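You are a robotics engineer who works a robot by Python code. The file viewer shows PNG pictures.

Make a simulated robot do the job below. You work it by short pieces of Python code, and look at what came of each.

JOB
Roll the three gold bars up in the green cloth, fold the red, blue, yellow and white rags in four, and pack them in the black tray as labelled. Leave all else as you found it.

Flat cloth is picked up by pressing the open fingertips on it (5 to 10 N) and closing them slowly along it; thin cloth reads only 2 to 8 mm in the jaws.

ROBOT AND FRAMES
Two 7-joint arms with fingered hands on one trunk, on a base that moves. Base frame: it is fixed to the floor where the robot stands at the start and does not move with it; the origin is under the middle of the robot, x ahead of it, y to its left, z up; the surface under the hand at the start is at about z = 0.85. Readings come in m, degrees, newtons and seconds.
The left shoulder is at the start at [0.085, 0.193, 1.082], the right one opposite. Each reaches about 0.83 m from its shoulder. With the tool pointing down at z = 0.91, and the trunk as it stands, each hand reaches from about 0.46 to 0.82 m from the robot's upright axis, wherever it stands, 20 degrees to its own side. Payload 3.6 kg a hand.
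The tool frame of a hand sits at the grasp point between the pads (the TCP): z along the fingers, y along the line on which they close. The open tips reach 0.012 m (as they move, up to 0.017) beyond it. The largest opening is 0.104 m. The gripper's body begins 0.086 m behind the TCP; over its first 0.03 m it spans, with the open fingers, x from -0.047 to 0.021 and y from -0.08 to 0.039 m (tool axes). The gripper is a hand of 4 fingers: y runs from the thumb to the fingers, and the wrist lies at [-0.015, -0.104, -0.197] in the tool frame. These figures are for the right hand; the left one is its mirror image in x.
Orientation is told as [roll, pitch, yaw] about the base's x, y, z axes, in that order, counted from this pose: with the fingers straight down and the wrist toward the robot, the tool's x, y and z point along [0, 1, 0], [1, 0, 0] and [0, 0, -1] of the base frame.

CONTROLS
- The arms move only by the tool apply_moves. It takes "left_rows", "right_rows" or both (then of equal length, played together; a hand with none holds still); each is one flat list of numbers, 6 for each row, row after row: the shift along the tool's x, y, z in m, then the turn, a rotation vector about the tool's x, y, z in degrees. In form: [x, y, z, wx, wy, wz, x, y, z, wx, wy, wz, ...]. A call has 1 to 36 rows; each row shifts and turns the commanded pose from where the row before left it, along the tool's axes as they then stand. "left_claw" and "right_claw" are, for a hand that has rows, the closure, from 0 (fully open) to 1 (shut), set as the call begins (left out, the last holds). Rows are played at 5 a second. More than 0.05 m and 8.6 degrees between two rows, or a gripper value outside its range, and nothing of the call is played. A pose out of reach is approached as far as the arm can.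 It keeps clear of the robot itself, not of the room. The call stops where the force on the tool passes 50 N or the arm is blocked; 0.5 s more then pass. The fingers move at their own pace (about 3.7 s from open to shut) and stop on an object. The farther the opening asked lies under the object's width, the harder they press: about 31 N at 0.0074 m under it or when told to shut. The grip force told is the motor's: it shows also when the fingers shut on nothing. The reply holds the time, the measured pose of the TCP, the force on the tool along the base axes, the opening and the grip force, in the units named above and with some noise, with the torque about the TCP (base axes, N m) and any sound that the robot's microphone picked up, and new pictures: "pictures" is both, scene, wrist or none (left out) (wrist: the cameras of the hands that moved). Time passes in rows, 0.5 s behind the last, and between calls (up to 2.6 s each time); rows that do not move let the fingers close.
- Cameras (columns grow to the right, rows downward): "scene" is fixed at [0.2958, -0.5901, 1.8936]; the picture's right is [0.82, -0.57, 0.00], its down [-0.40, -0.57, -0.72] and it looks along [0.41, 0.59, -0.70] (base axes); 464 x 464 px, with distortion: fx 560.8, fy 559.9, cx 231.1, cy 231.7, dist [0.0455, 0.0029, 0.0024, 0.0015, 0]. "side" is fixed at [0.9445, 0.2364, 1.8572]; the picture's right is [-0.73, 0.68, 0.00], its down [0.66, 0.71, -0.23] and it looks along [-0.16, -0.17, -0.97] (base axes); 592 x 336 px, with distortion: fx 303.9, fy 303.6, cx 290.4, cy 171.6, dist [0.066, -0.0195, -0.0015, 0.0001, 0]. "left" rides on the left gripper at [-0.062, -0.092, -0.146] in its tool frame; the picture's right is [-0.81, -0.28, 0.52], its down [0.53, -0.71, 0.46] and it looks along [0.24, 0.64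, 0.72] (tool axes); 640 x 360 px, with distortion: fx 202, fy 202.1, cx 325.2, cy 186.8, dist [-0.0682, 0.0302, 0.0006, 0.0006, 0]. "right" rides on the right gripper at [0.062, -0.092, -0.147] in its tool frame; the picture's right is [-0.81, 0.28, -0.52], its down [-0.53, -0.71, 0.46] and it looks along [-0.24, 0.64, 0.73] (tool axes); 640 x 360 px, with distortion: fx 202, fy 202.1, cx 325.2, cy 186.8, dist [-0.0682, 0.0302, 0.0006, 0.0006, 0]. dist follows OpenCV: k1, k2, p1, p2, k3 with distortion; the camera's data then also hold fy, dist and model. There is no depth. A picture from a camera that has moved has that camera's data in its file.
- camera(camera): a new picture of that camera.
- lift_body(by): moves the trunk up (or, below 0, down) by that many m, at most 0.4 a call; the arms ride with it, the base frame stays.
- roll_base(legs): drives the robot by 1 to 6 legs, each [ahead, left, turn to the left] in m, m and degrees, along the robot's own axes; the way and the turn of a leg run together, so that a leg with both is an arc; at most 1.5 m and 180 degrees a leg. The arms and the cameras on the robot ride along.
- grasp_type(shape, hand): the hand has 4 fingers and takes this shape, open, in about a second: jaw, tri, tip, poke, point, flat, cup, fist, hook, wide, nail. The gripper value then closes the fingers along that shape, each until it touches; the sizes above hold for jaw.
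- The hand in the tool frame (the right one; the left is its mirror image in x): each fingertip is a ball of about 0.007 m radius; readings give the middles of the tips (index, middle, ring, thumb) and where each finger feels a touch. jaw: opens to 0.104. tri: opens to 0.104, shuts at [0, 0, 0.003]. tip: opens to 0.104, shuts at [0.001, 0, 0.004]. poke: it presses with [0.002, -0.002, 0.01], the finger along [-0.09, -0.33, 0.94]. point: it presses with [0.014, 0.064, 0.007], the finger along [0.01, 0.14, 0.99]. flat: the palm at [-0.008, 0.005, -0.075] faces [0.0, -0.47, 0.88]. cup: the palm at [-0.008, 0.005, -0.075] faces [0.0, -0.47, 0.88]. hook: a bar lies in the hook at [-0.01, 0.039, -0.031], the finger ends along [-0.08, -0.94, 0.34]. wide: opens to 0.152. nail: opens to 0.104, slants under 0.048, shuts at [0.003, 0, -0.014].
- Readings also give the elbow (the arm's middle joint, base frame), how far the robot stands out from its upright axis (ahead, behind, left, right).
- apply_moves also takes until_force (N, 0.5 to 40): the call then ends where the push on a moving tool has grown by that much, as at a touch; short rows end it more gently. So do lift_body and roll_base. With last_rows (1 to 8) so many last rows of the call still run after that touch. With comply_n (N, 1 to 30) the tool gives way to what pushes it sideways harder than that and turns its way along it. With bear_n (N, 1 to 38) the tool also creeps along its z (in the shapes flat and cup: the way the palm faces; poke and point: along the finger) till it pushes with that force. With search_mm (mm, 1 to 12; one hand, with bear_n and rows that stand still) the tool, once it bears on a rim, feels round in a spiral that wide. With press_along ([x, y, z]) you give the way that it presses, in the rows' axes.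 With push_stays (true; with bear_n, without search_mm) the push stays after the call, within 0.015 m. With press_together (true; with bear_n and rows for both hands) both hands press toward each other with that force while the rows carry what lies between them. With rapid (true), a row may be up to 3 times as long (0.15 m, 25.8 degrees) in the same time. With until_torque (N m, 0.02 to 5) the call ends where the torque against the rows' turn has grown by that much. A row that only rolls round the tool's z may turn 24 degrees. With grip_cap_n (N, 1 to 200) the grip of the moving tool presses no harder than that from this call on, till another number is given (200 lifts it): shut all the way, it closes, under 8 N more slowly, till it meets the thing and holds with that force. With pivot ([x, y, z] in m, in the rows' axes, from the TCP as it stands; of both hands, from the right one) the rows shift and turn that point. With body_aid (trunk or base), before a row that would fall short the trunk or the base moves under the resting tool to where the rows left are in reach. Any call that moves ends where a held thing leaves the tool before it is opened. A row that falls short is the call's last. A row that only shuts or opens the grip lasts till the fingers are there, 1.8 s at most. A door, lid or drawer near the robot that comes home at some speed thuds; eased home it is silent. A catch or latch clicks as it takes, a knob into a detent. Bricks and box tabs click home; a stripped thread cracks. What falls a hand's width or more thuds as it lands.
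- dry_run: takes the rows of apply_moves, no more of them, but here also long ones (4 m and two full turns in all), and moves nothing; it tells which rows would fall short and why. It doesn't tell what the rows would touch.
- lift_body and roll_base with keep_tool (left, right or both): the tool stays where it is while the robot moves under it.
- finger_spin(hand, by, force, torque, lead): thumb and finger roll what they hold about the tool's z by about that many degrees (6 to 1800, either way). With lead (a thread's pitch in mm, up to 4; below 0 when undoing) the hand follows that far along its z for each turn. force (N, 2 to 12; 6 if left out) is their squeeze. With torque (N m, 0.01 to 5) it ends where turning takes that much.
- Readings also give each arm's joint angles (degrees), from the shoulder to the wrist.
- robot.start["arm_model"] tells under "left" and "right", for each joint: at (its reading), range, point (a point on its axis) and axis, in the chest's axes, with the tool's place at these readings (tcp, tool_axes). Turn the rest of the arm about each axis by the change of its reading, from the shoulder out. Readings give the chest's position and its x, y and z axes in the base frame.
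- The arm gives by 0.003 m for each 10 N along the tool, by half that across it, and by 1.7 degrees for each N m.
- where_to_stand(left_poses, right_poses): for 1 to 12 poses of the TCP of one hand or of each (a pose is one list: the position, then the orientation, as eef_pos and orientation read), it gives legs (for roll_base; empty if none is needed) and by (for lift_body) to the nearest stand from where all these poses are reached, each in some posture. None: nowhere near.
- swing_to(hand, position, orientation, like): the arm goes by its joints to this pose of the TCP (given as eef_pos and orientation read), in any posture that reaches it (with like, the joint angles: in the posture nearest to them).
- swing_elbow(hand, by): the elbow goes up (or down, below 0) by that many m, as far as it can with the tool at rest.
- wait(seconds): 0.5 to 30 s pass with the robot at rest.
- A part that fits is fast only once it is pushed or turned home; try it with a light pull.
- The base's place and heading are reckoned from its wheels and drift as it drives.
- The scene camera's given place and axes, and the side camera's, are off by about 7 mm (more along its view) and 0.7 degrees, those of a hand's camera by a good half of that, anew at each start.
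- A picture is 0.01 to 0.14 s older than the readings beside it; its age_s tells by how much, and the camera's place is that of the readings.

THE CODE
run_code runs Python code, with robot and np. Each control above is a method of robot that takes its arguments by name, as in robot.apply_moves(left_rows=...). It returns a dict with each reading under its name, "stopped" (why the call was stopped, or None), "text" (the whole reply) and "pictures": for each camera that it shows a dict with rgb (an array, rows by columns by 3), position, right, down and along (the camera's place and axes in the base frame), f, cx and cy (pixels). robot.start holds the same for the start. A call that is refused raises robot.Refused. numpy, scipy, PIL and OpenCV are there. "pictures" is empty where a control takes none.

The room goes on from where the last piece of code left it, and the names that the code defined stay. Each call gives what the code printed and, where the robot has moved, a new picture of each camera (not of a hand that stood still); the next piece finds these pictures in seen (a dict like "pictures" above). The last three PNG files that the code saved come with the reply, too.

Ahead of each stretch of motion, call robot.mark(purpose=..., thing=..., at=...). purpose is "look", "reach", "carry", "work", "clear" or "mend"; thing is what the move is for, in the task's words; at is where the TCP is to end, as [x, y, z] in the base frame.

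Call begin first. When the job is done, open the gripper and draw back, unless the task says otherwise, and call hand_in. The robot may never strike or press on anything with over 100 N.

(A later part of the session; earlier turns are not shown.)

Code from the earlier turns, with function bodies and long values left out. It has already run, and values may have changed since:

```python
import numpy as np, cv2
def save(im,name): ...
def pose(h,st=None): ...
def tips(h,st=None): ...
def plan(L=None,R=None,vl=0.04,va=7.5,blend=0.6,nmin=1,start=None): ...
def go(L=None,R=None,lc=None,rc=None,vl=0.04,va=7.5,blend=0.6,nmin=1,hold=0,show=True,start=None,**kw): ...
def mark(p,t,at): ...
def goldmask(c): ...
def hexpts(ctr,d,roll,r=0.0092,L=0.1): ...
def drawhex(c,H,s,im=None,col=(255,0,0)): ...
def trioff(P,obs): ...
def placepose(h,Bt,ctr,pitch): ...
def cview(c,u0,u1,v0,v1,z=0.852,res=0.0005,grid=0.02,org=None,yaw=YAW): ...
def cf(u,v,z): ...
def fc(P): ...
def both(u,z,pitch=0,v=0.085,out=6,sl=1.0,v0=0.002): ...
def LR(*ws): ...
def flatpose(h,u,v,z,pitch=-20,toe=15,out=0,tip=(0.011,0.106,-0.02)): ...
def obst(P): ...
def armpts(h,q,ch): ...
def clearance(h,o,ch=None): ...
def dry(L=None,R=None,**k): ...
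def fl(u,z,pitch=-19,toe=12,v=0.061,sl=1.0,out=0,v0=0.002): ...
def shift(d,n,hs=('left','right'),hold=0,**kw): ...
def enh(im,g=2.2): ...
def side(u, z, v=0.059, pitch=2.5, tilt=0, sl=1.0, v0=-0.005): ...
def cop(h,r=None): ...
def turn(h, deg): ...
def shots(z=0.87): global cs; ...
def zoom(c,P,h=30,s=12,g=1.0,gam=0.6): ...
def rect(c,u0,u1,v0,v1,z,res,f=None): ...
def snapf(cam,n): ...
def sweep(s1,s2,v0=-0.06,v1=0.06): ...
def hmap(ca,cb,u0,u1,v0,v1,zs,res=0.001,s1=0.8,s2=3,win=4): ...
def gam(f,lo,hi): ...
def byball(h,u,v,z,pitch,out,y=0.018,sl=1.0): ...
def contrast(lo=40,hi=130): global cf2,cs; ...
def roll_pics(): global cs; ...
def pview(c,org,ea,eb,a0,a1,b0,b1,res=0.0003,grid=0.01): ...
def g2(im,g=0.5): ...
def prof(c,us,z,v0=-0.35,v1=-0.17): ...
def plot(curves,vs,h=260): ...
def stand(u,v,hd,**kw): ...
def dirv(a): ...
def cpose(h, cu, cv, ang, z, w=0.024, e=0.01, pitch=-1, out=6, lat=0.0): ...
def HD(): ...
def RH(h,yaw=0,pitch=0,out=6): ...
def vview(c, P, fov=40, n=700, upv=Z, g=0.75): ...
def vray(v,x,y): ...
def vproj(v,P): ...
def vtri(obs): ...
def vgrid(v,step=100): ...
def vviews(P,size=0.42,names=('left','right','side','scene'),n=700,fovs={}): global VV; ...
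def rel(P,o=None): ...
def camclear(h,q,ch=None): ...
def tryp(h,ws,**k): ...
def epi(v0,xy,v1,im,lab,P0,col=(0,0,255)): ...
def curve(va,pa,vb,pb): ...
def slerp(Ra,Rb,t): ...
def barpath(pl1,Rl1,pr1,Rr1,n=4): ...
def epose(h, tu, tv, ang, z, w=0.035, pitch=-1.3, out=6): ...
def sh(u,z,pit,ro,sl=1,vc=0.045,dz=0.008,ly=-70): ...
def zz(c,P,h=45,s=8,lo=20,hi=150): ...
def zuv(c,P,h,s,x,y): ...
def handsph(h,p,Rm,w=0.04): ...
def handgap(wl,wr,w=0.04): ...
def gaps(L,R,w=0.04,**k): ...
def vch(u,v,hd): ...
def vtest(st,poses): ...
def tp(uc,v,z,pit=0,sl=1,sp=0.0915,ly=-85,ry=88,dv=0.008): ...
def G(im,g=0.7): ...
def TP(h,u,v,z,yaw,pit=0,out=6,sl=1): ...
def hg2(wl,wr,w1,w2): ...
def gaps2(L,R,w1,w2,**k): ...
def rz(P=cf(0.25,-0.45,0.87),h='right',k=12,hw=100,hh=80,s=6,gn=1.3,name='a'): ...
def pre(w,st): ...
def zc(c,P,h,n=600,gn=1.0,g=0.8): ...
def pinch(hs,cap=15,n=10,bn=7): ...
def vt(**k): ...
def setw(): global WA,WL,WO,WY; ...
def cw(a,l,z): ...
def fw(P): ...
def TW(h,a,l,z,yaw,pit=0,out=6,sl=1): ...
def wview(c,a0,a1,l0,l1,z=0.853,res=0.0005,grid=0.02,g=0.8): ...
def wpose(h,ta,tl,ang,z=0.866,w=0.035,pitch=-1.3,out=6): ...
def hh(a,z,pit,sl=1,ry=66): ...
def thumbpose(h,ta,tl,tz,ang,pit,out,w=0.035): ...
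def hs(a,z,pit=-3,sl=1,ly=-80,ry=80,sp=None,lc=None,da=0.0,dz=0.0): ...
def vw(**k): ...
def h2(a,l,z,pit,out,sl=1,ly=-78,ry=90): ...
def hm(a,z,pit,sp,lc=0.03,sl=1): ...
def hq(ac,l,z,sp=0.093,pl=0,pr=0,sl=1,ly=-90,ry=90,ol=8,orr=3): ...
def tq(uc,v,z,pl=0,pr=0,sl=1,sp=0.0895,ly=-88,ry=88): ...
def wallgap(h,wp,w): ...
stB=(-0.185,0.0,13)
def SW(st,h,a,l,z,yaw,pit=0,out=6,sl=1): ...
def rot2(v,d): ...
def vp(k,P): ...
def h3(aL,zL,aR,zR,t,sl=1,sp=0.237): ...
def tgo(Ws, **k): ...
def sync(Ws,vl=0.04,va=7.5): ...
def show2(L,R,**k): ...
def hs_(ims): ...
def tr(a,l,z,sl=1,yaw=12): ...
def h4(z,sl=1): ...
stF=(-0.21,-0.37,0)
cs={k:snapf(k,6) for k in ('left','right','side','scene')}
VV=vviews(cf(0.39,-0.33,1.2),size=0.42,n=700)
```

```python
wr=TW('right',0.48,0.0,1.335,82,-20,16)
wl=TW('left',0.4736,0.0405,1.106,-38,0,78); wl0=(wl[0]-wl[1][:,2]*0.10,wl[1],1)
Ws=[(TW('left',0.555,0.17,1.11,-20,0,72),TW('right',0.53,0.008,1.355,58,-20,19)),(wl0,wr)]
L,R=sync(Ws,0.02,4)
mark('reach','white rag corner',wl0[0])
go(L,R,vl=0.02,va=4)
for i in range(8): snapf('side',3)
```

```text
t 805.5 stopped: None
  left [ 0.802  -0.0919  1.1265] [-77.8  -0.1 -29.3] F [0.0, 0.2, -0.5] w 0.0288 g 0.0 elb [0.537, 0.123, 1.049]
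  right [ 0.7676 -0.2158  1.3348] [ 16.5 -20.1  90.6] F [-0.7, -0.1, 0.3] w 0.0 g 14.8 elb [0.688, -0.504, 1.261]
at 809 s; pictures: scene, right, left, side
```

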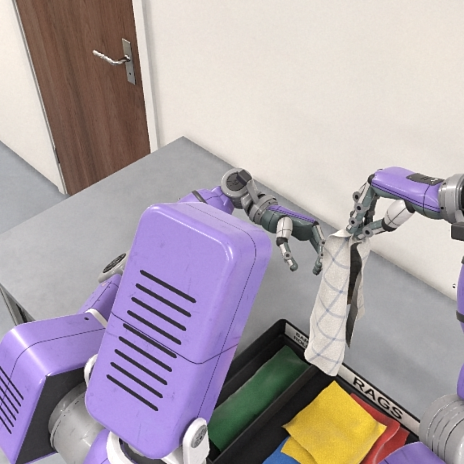

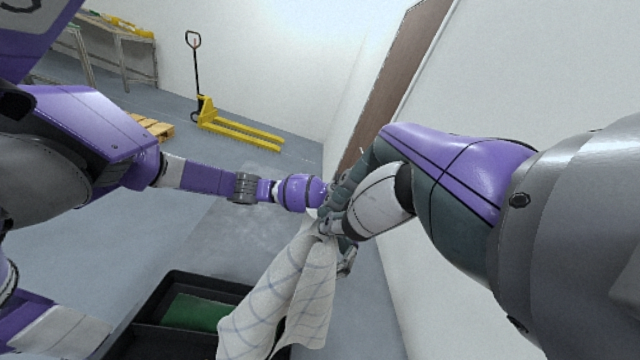

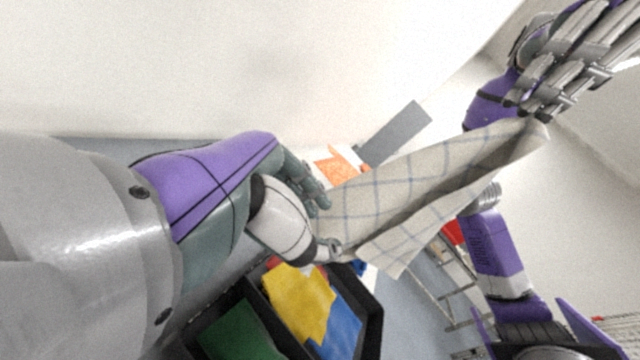

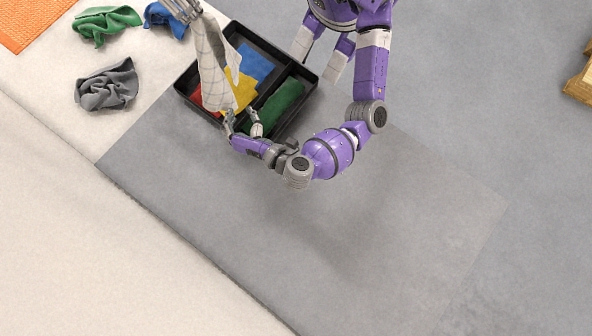

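```python
for i in range(6): snapf('side',3)
cs={k:snapf(k,6) for k in ('left','right','side','scene')}
VV=vviews(cw(0.485,0.05,1.11),size=0.24,n=600)
ims=[]
for k in ('left','scene','side'):
    im=G(vgrid(VV[k]),1.4)
    for t in tips('left'):
        x,y=vp(k,t); cv2.circle(im,(int(x),int(y)),int(VV[k]['f']*0.007/np.linalg.norm(t-VV[k]['o'])),(255,0,0),1)
    ims.append(im)
save(np.hstack(ims),'a')
```

```text
at 809 s; pictures: a.png
```

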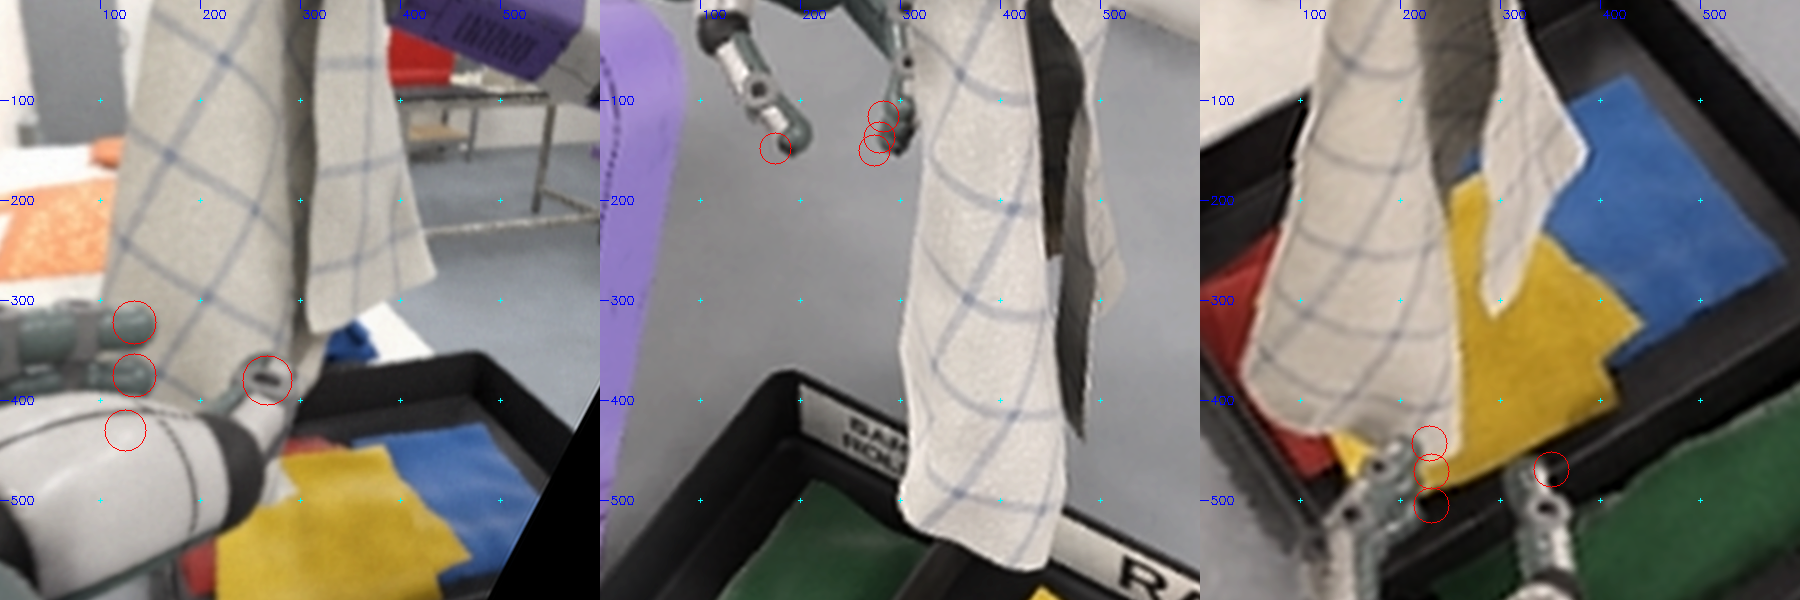

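```python
for dx in (15,25):
    print('W2',vw(left=(312,335),side=(293+dx,318)),'fold',vw(left=(437,275),side=(387+dx,152)),'hem',vw(left=(315,178),side=(283+dx,190)),vw(left=(315,178),side=(283+dx,160)))
print(fw(cs['left']['position']),[fw(t).round(3) for t in tips('left')])
cs={k:snapf(k,14) for k in ('left','side')}
VV=vviews(cw(0.47,0.05,1.13),size=0.17,n=800,names=('left','side'))
save(np.hstack([G(vgrid(VV[k]),1.5) for k in ('left','side')]),'a')
print([vp('side',t).round() for t in tips('left')])
```

```text
W2 (array([0.481, 0.051, 1.094]), [0.0008, 0.0008]) fold (array([0.403, 0.003, 1.094]), [0.0004, 0.0004]) hem (array([0.473, 0.03 , 1.154]), [0.0004, 0.0004]) (array([0.467, 0.016, 1.151]), [0.0029, 0.0029])
W2 (array([0.48 , 0.054, 1.096]), [0.001, 0.001]) fold (array([0.402, 0.006, 1.095]), [0.0017, 0.0017]) hem (array([0.472, 0.032, 1.155]), [0.0022, 0.0022]) (array([0.466, 0.019, 1.152]), [0.0046, 0.0046])
[0.5399 0.2757 1.2171] [array([0.548, 0.1  , 1.132]), array([0.549, 0.103, 1.116]), array([0.554, 0.108, 1.1  ]), array([0.514, 0.13 , 1.125])]
[array([219., 752.]), array([223., 804.]), array([223., 868.]), array([445., 795.])]
at 809 s; pictures: a.png
```

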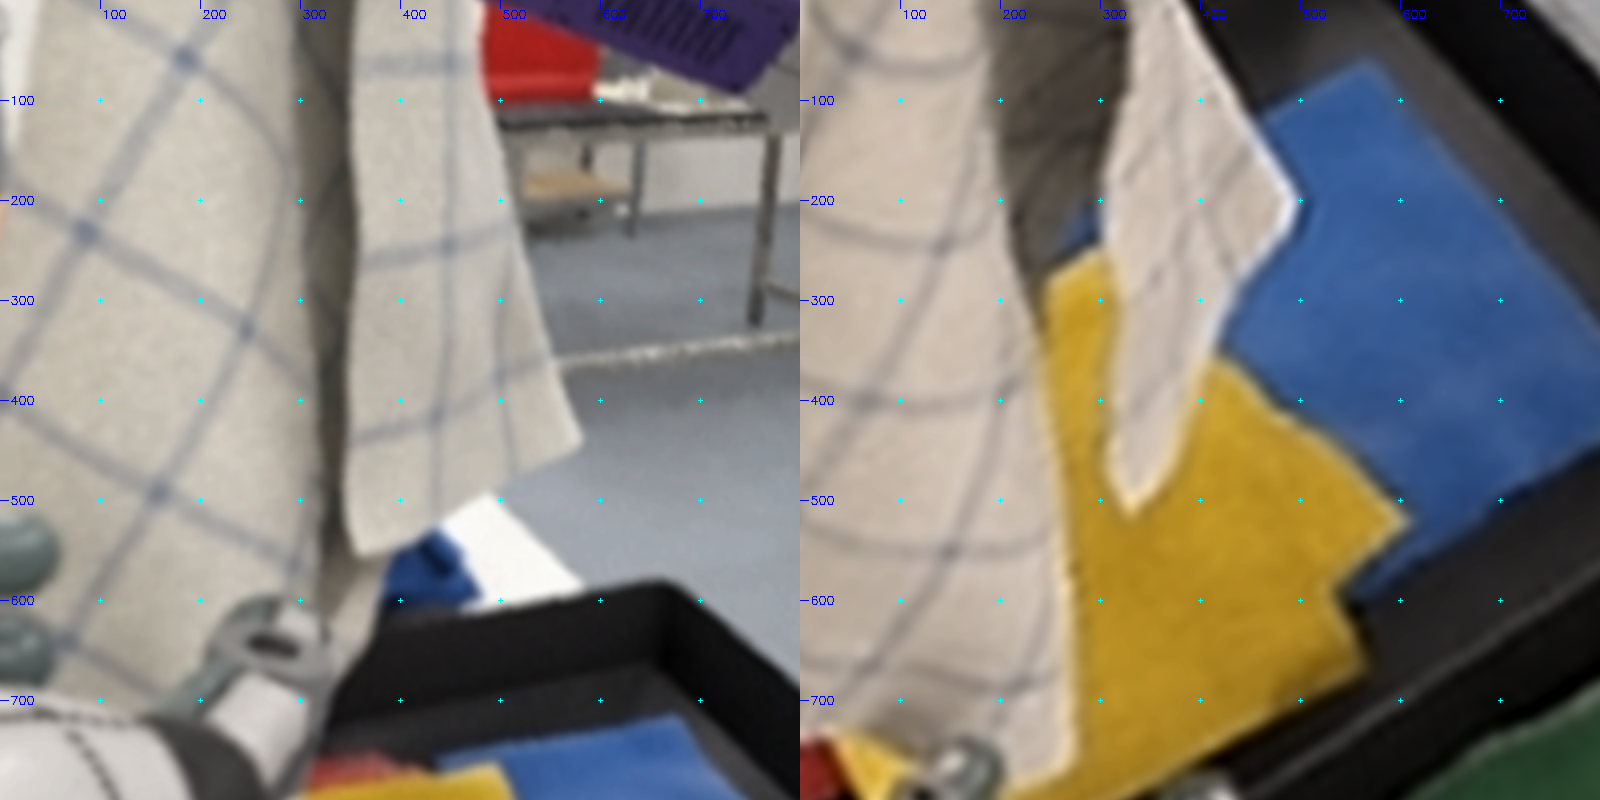

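```python
dx=38
for l_ in ((187,58),(87,233),(247,330),(160,493),(70,640)):
    print(l_,[ (s_,)+vw(left=l_,side=(s_[0]+dx,s_[1])) for s_ in ((55,55),(143,243),(60,400),(150,552),(75,667),(225,405)) if vw(left=l_,side=(s_[0]+dx,s_[1]))[1][0]<0.006])
print('corner',vw(left=(360,556),side=(330+dx,517)))
print('wing x',vw(left=(437,418),side=(365+dx,400)),vw(left=(448,246),side=(360+dx,280)))
print('hem', vw(left=(347,440),side=(308+dx,440)))
```

```text
(187, 58) [((55, 55), array([ 0.5  , -0.019,  1.196]), [0.0015, 0.0015]), ((143, 243), array([0.509, 0.032, 1.199]), [0.0007, 0.0007]), ((225, 405), array([0.516, 0.074, 1.202]), [0.002, 0.002])]
(87, 233) [((60, 400), array([0.532, 0.034, 1.166]), [0.0013, 0.0013]), ((150, 552), array([0.536, 0.078, 1.175]), [0.0036, 0.0036])]
(247, 330) [((55, 55), array([ 0.475, -0.076,  1.111]), [0.0056, 0.0056]), ((143, 243), array([ 0.49 , -0.009,  1.131]), [0.0024, 0.0024]), ((225, 405), array([0.5  , 0.044, 1.147]), [0.0004, 0.0004])]
(160, 493) [((60, 400), array([ 0.514, -0.008,  1.09 ]), [0.0024, 0.0024]), ((150, 552), array([0.522, 0.048, 1.114]), [0.0009, 0.0009])]
(70, 640) [((75, 667), array([0.543, 0.047, 1.082]), [0.0006, 0.0006])]
corner (array([0.48 , 0.053, 1.096]), [0.0003, 0.0003])
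wing x (array([0.464, 0.047, 1.124]), [0.0031, 0.0031]) (array([0.461, 0.042, 1.16 ]), [0.0038, 0.0038])
hem (array([0.482, 0.047, 1.121]), [0.0005, 0.0005])
at 809 s; pictures: none, as the robot has not moved
```

```python
wl=TW('left',0.4624,0.043,1.115,-32,0,78)
w0=(wl[0]-wl[1][:,2]*0.045+[0,0,-0.008],wl[1],1)
if dry(L=[w0,wl],vl=0.016,va=4):
    mark('reach','white rag corner',wl[0])
    go(L=[w0,(wl[0],wl[1],0.7)],vl=0.016,va=4)
    cs={k:snapf(k,8) for k in ('left','right','side','scene')}
    VV=vviews(cw(0.47,0.05,1.12),size=0.15,n=700)
    save(np.hstack([G(vgrid(VV[k]),1.4) for k in ('left','side')]),'a')
```

```text
10 rows: every row is in reach
   left low elbow [0.484 0.145 1.015] end q [ 74.  45. -30. 105. 121. -59.  34.] err 0.0001 clear (np.float64(0.108), 'elbow', 'table', 9)
t 811.2 stopped: None
  left [ 0.7431 -0.1758  1.1162] [-78.4   0.1 -23.1] F [-0.1, 0.3, -0.2] w 0.0288 g 0.1 elb [0.483, 0.148, 1.017]
at 813 s; pictures: scene, left, side, a.png
```

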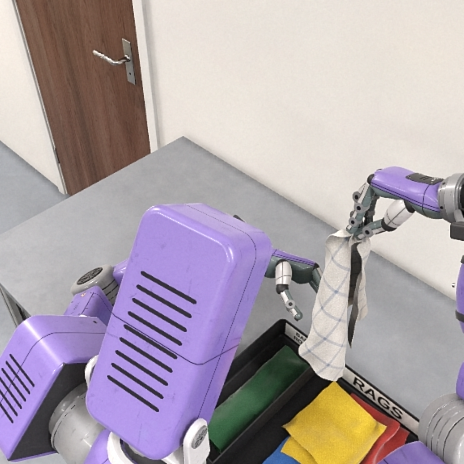

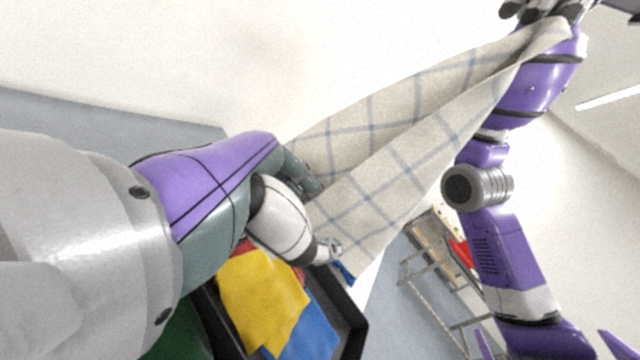

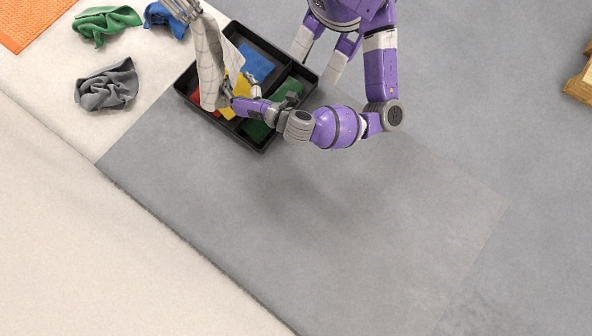

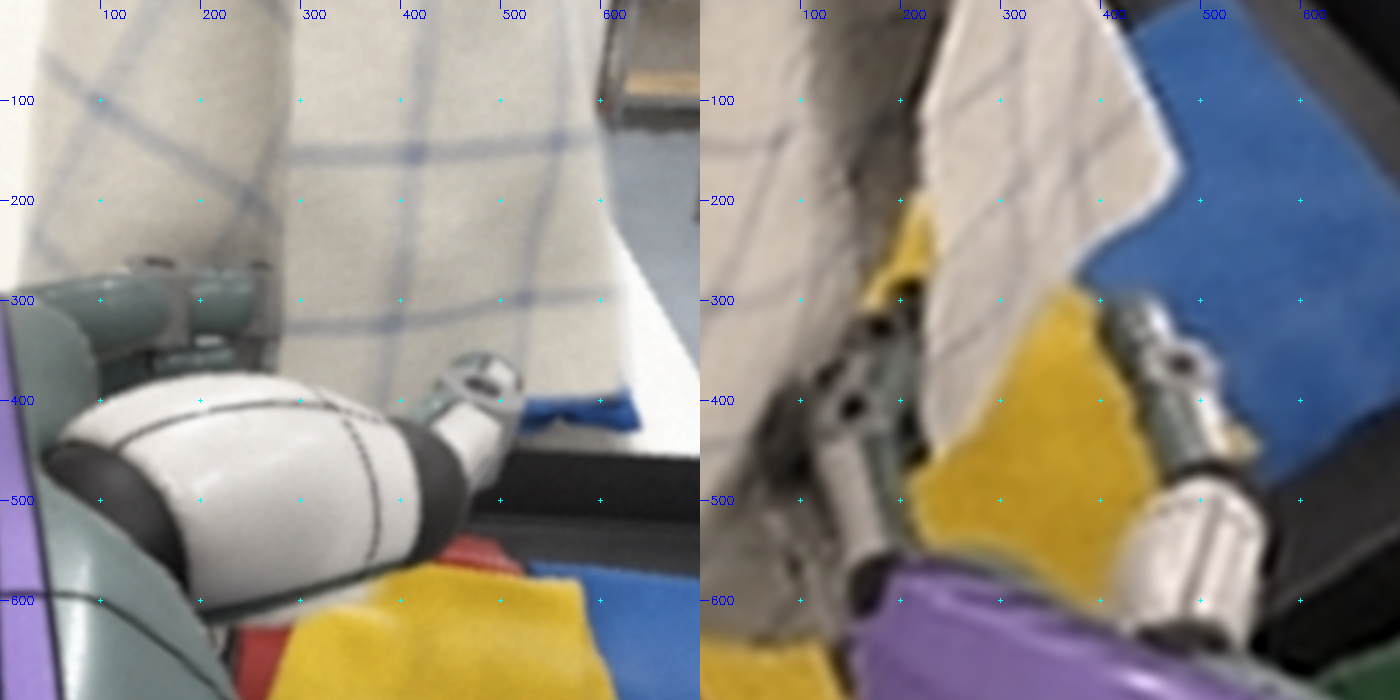

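```python
p,Rm=pose('left')
go(L=[(p+[0,0,0.002]+Rm[:,1]*0.002,Rm,1)],vl=0.002,lc=1.0,hold=6,grip_cap_n=15)
print([fw(t).round(4) for t in tips('left')],np.linalg.norm(pose('left')[0]-pose('right')[0]))
cs={k:snapf(k,6) for k in ('left','right','side','scene')}
VV=vviews(cw(0.47,0.05,1.12),size=0.15,n=700)
save(np.hstack([G(vgrid(VV[k]),1.4) for k in ('left','side')]),'a')
```

```text
t 816.2 stopped: None
  left [ 0.7449 -0.1766  1.1177] [-78.4   0.1 -23.1] F [-0.1, 0.3, -0.4] w 0.0 g 15.1 elb [0.486, 0.147, 1.018]
     left_mean force : [-0.13, 0.22, -0.39]
     right_mean force : [-0.67, 0.01, 0.12]
[array([0.4636, 0.0361, 1.1229]), array([0.4659, 0.0402, 1.1059]), array([0.4677, 0.0473, 1.0898]), array([0.4548, 0.0436, 1.1172])] 0.2217577732572187
at 818 s; pictures: scene, left, side, a.png
```

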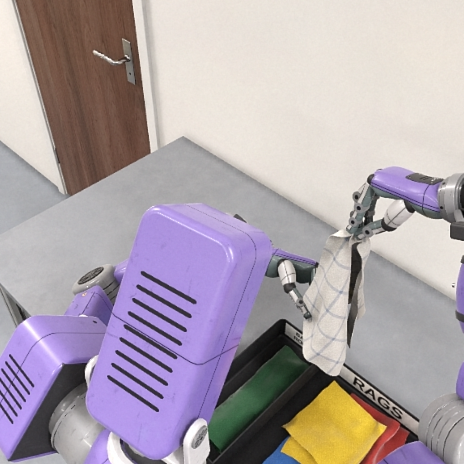

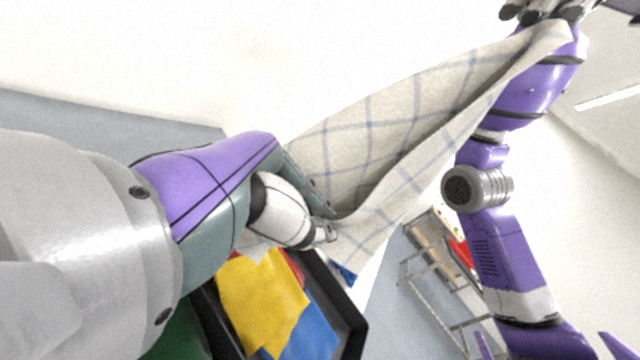

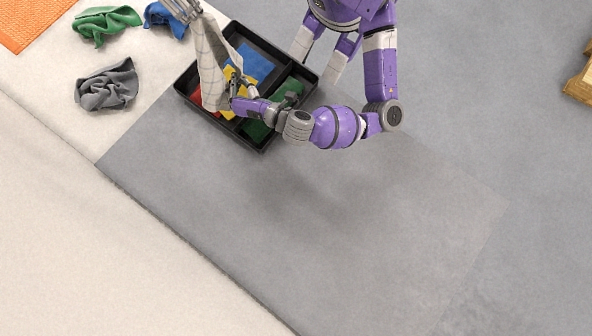

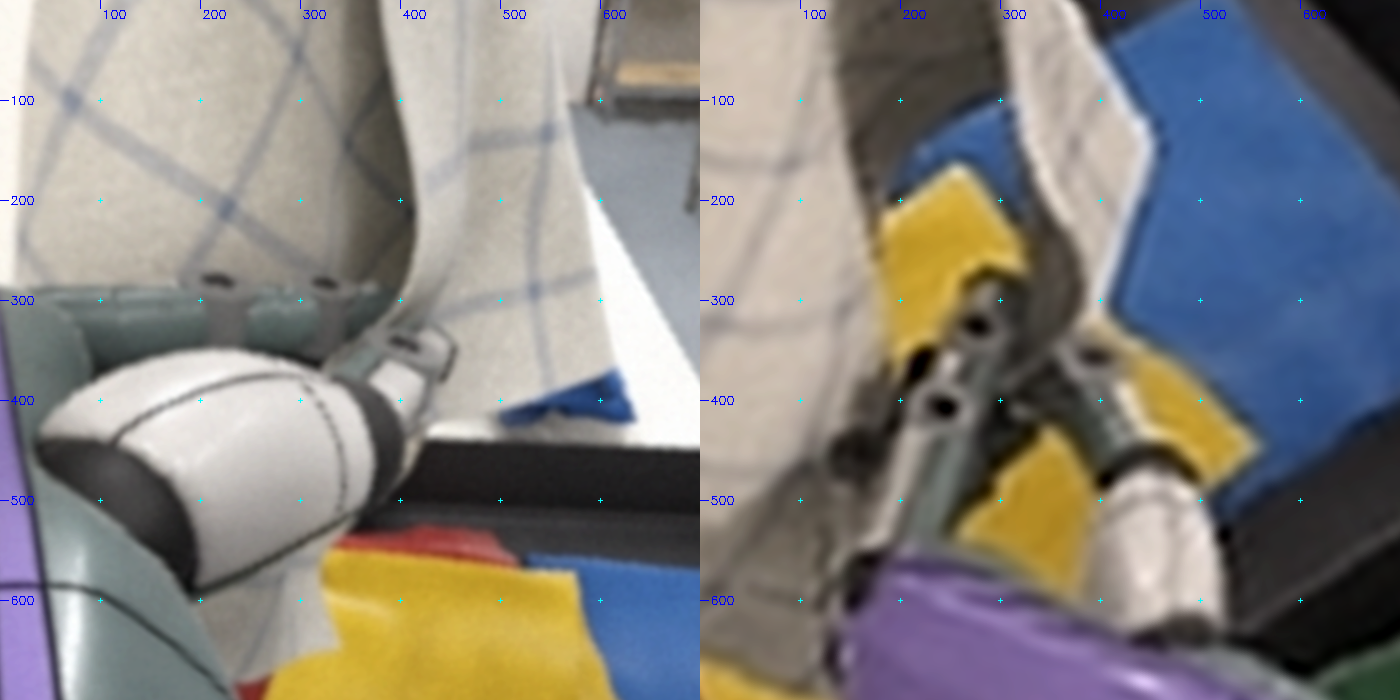

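```python
wl=TW('left',0.56,0.14,1.24,-5,-10,30); wr=TW('right',0.56,-0.078,1.23,45,-15,15)
L,R=barpath(wl[0],wl[1],wr[0],wr[1],n=4)
L,R=sync([((a[0],a[1],1),(b[0],b[1],1)) for a,b in zip(L,R)],0.025,6)
rows,PS=plan(L,R,vl=0.025,va=6); print([round(float(np.linalg.norm(a[0]-b[0])),3) for a,b in zip(PS['left'],PS['right'])])
if dry(L,R,vl=0.025,va=6):
    mark('work','white rag',wl[0])
    go(L,R,vl=0.025,va=6)
    for i in range(4): snapf('side',3)
    cs={k:snapf(k,6) for k in ('left','right','side','scene')}
    VV=vviews(cw(0.56,0.03,1.10),size=0.42,n=600)
    save(np.vstack([np.hstack([G(vgrid(VV[k]),1.4) for k in ('left','right')]),np.hstack([G(vgrid(VV[k]),1.4) for k in ('scene','side')])]),'b')
    pl,pr=pose('left')[0],pose('right')[0]
    save(np.vstack([np.hstack([zc(cs['left'],pl,35,g=1.2),zc(cs['right'],pl,30,g=1.2),zc(cs['scene'],pl,25,g=1.2)]),np.hstack([zc(cs['left'],pr,45,g=1.2),zc(cs['right'],pr,35,g=1.2),zc(cs['scene'],pr,25,g=1.2)])]),'a')
```

```text
[0.221, 0.218, 0.214, 0.212, 0.209, 0.208, 0.208, 0.208, 0.21, 0.211, 0.215, 0.218, 0.218]
13 rows: every row is in reach
   left low elbow [0.486 0.148 1.019] end q [118.  48. -45.  99.  82. -82.  51.] err 0.0002 clear (np.float64(0.112), 'elbow', 'table', 0)
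   right low elbow [ 0.672 -0.607  1.201] end q [124.  39. -55.  84. 102. -76.   7.] err 0.0002 clear (np.float64(0.235), 'upper', 'tray', 11)
   arm to arm (np.float64(0.272), 'cam', 'cam', 12)
t 820.8 stopped: None
  left [ 0.825 -0.066  1.241] [-29.8 -10.3   3.8] F [0.0, 0.8, -0.1] w 0.0 g 15.5 elb [0.525, 0.16, 1.177]
  right [ 0.8578 -0.2809  1.2299] [ 15.  -15.1  54.1] F [-0.9, 0.3, 0.3] w 0.0 g 15.0 elb [0.672, -0.608, 1.202]
at 822 s; pictures: scene, right, left, side, b.png, a.png
```

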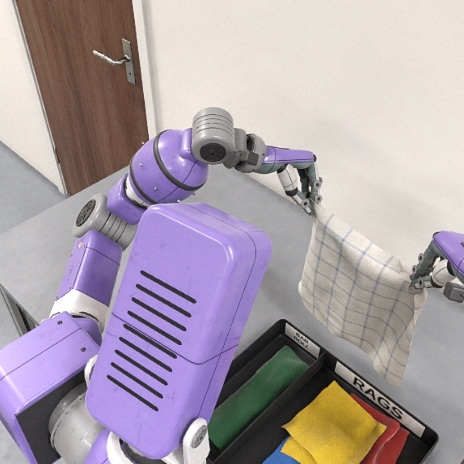

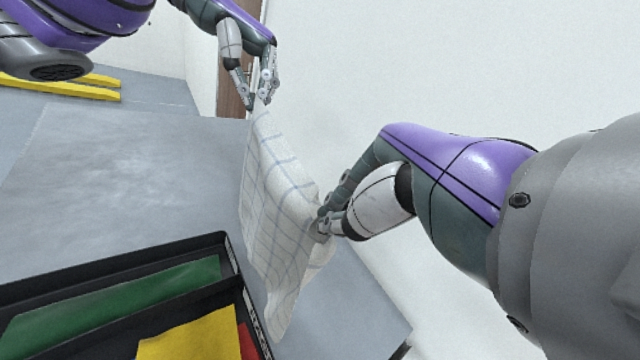

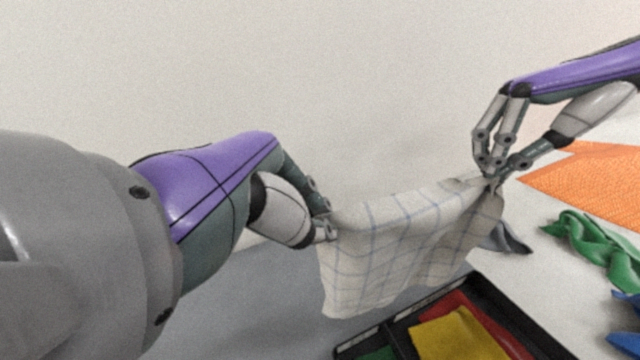

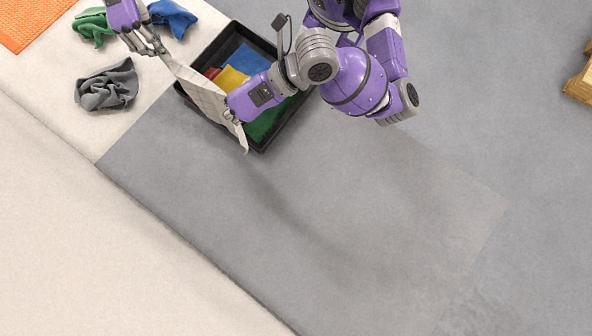

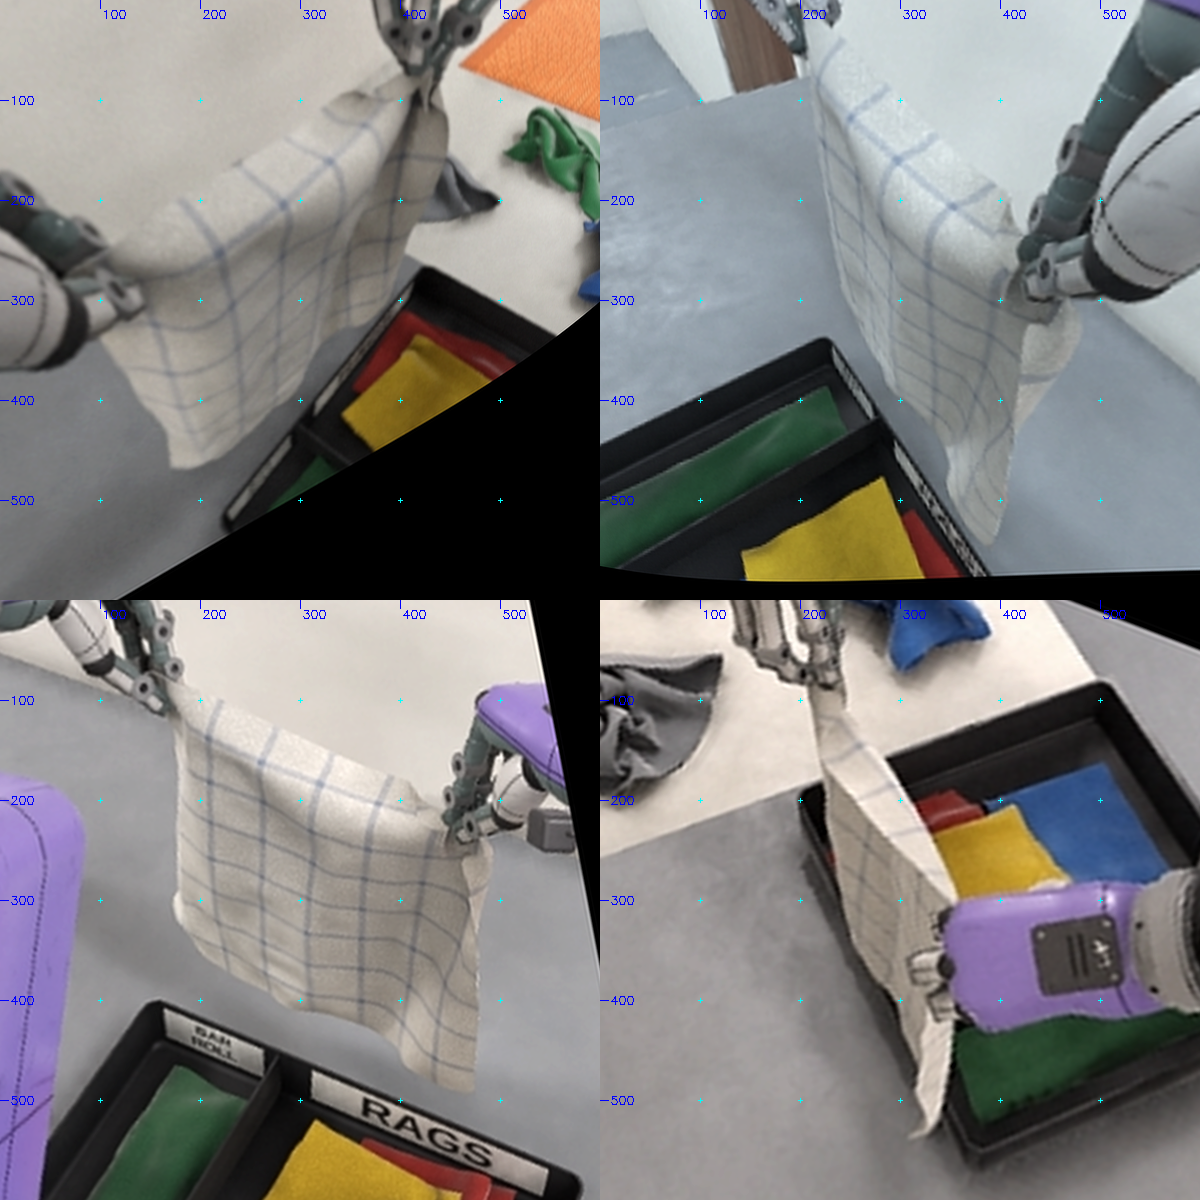

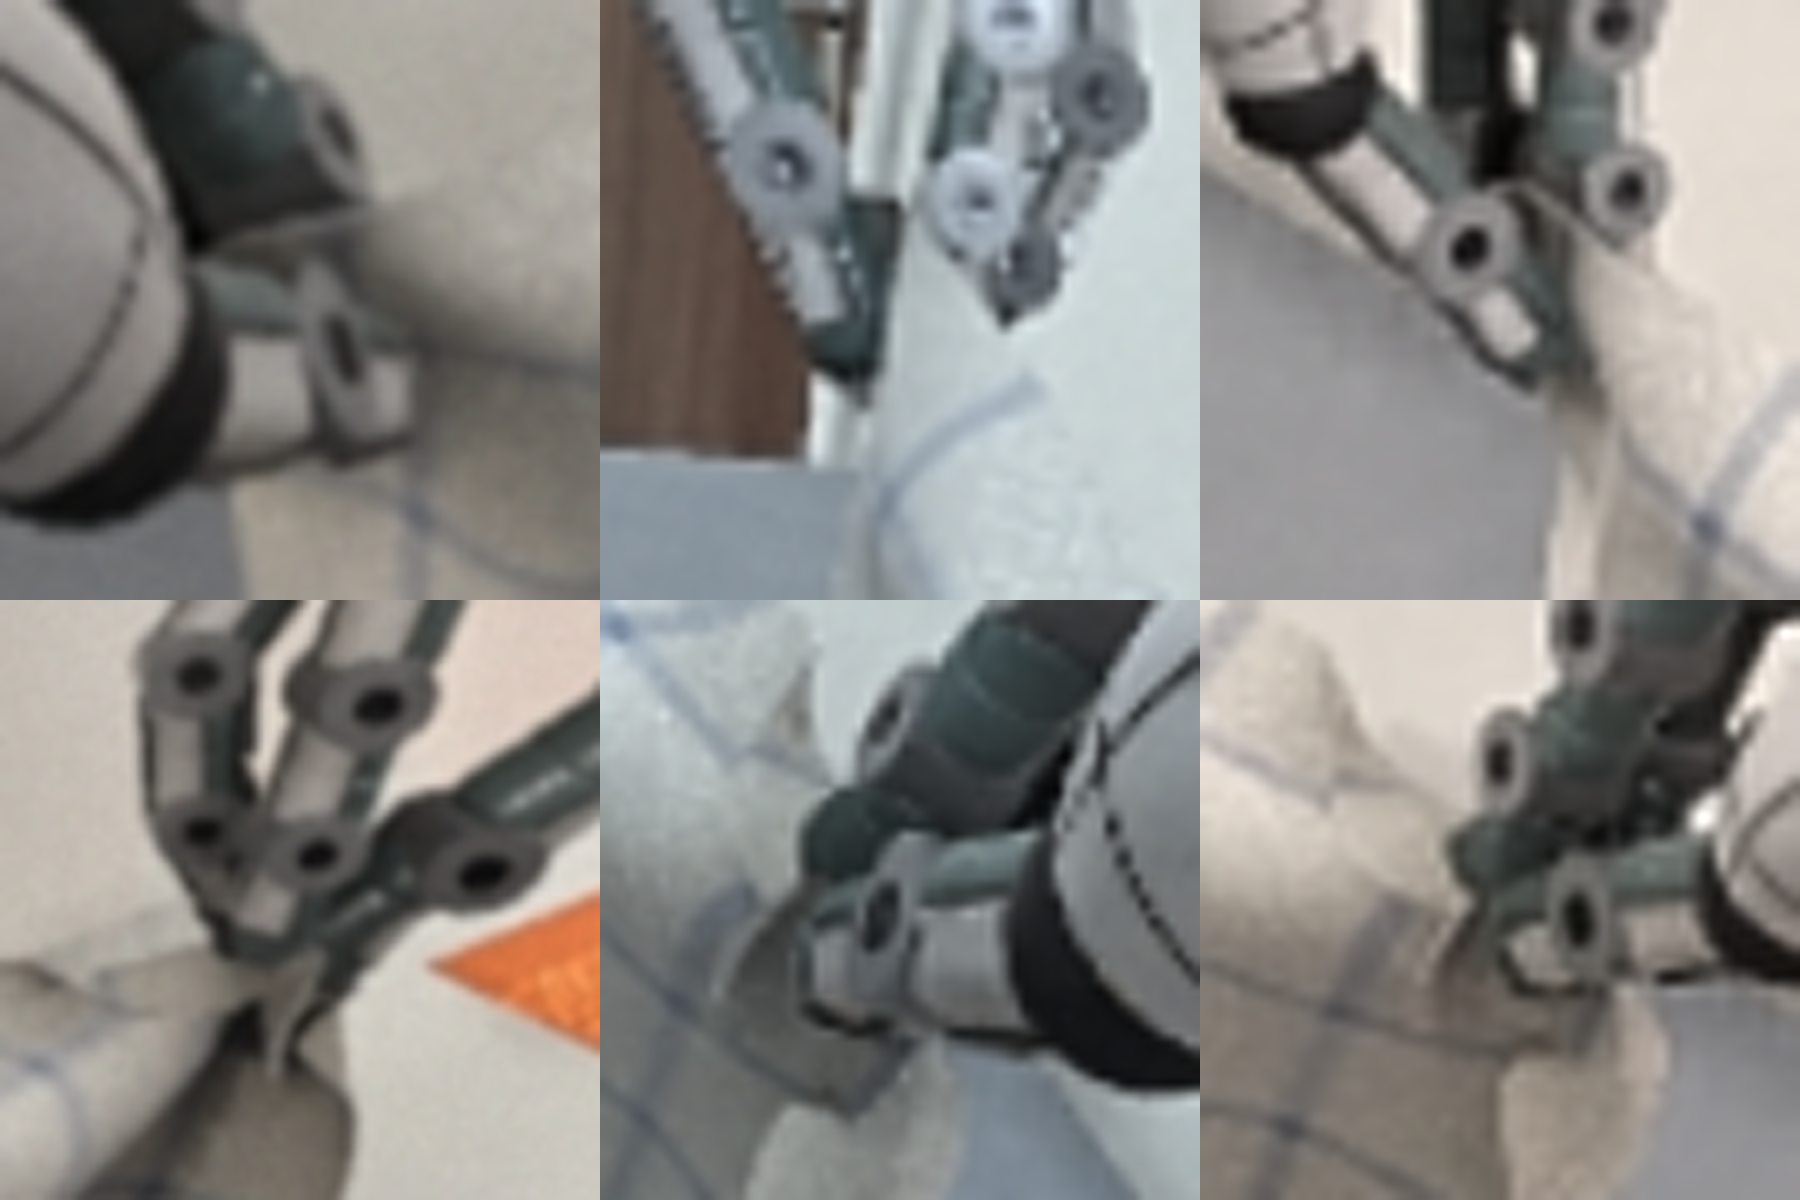

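```python
print('BL',vw(left=(170,467),side=(310+14,535)),vw(left=(170,467),scene=(178-10,310)))
print('BR',vw(right=(390,545),scene=(470-10,490)),vw(right=(390,545),left=(385,305)))
print('R lobe',vw(right=(478,335),left=(447,135)),vw(right=(478,335),scene=(490-10,250)))
print('bottom mid',vw(left=(330,335),scene=(400-10,450)),vw(right=(345,470),scene=(400-10,450)))
mark('carry','white rag',SW(stB,'left',0.56,0.14,1.24,0)[0])
stand(*stB); setw()
for i in range(6): snapf('side',3)
cs={k:snapf(k,6) for k in ('left','right','side','scene')}
VV=vviews(cw(0.56,0.03,1.10),size=0.42,n=600)
save(np.vstack([np.hstack([G(vgrid(VV[k]),1.4) for k in ('left','right')]),np.hstack([G(vgrid(VV[k]),1.4) for k in ('scene','side')])]),'b')
```

```text
BL (array([0.591, 0.159, 0.974]), [0.0045, 0.0045]) (array([0.583, 0.163, 0.989]), [0.0009, 0.0009])
BR (array([ 0.552, -0.11 ,  0.972]), [0.0022, 0.0022]) (array([ 0.558, -0.108,  0.935]), [0.0043, 0.0043])
R lobe (array([ 0.552, -0.093,  1.19 ]), [0.0192, 0.0192]) (array([ 0.568, -0.094,  1.204]), [0.003, 0.003])
bottom mid (array([ 0.577, -0.038,  0.939]), [0.0024, 0.0024]) (array([ 0.553, -0.051,  0.981]), [0.0013, 0.0013])
t 826.2 stopped: None
  left [0.7262 0.4074 1.241 ] [-29.8 -10.3  17.7] F [-0.1, 0.6, -0.3] w 0.0 g 14.9 elb [0.381, 0.555, 1.177]
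  right [0.8099 0.2066 1.2298] [ 15.1 -15.2  68. ] F [-0.7, -0.1, 0.5] w 0.0 g 14.9 elb [0.708, -0.155, 1.202]
[0.2618, 0.0604, 22.7] [0.3148, 0.0824, 1.1699]
at 827 s; pictures: scene, right, left, side, b.png
```

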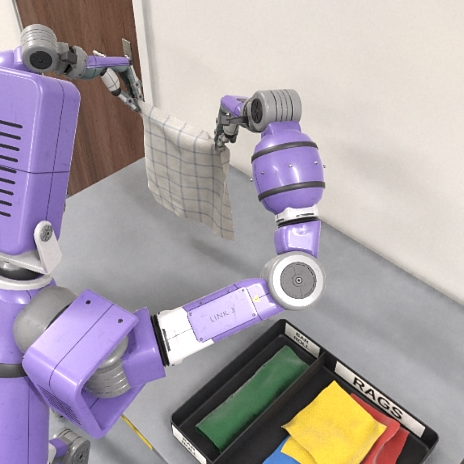

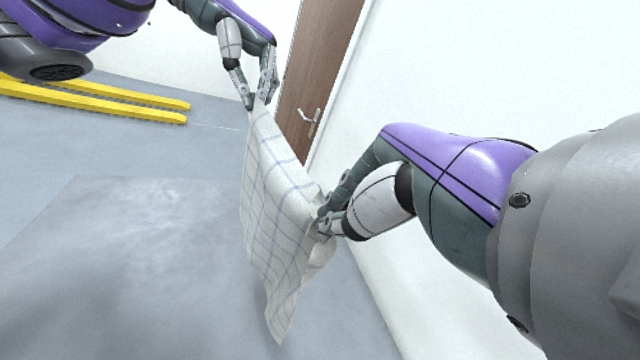

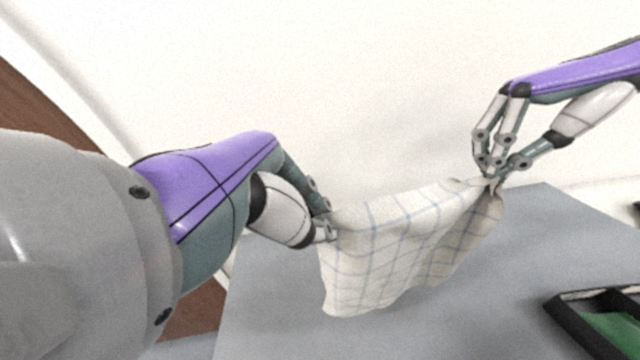

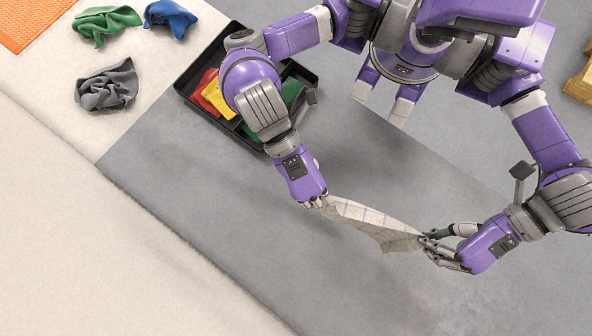

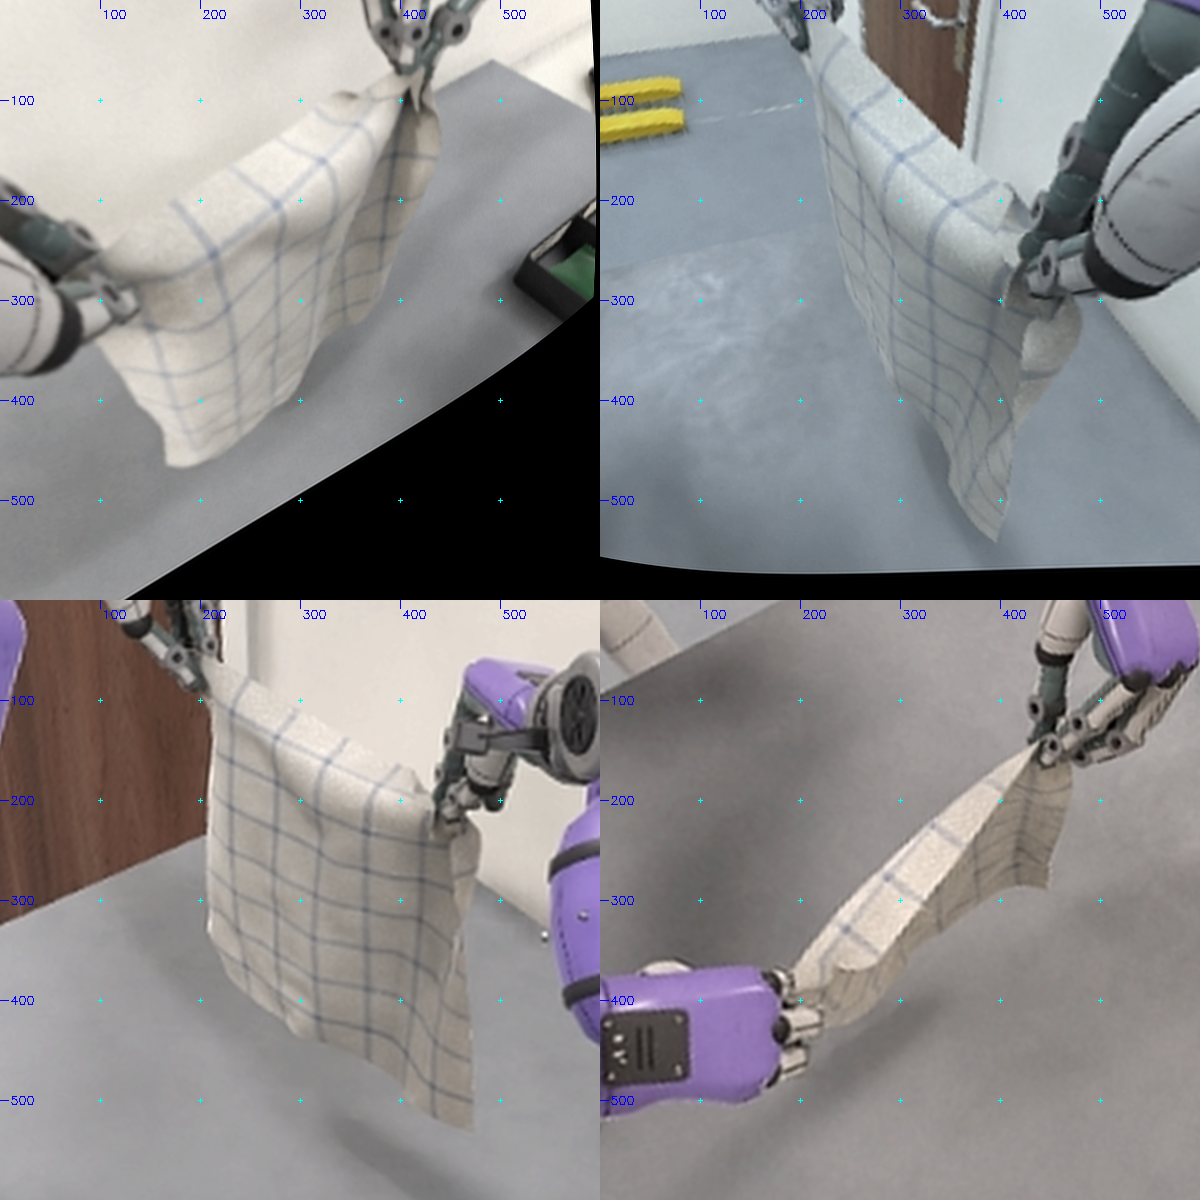

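```python
def h5(a,z,t,sl=1,sp=0.221,dz=0.0,lc=0.035):
    return TW('left',a,lc+sp/2,z,-5-20*t,-10-6*t,30-3*t,sl),TW('right',a+0.002,lc-sp/2,z-dz,45+17*t,-15+12*t,12-7*t,sl)
W2=[h5(0.63,1.205,0,1,0.22,0.006),h5(0.69,1.16,0,0.9,0.221,0.004),h5(0.708,1.128,0.03,1,0.221,0.004),h5(0.688,1.103,0.1,1,0.221,0.004),h5(0.595,1.02,0.45,1,0.221,0.004),h5(0.505,0.942,0.8,1,0.221,0.004),h5(0.445,0.897,0.97,1,0.221,0.005),h5(0.424,0.884,1,0.7,0.221,0.006),h5(0.418,0.876,1,0.6,0.221,0.008)]
L,R=sync(W2,0.025,6)
print(vtest(stB,{'right':[w[1] for w in W2]}))
if dry(L,R,vl=0.025,va=6):
    mark('work','white rag',L[-1][0])
    go(L,R,vl=0.025,va=6)
    cs={k:snapf(k,6) for k in ('left','right','side','scene')}
    save(hs_([wview(cs[k],0.36,0.76,-0.16,0.22,res=0.0006,g=1.3) for k in ('side','scene')]),'a')
    save(hs_([zc(cs['right'],pose('right')[0],70,g=1.2),zc(cs['left'],pose('right')[0],50,g=1.2),zc(cs['left'],pose('left')[0],60,g=1.2)]),'b')
```

```text
{'right': ('err 0.000/0', 'cam', np.float64(0.041), (np.float64(0.074), 'bulb', 'tray', 8), array([ 85.,  57., -71., 124.,  74., -51.,   1.]))}
28 rows: every row is in reach
   left low elbow [0.279 0.564 1.064] end q [ 52.  78. -50. 129.  67. -18.  28.] err 0.0003 clear (np.float64(0.088), 'j7', 'table', 27)
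   right low elbow [ 0.654 -0.25   1.06 ] end q [ 85.  56. -72. 123.  73. -51.   2.] err 0.0002 clear (np.float64(0.074), 'bulb', 'tray', 27)
   arm to arm (np.float64(0.268), 'cam', 'cam', 4)
t 833.8 stopped: None
  left [0.5914 0.3558 0.8757] [-27.2 -15.8  -2.3] F [0.1, 0.1, 0.0] w 0.0 g 14.7 elb [0.189, 0.565, 1.087]
  right [0.6781 0.1537 0.8687] [ 5.  -3.1 84.7] F [-0.9, 0.5, 1.2] w 0.0 g 14.6 elb [0.653, -0.249, 1.058]
at 834 s; pictures: scene, right, left, side, a.png, b.png
```

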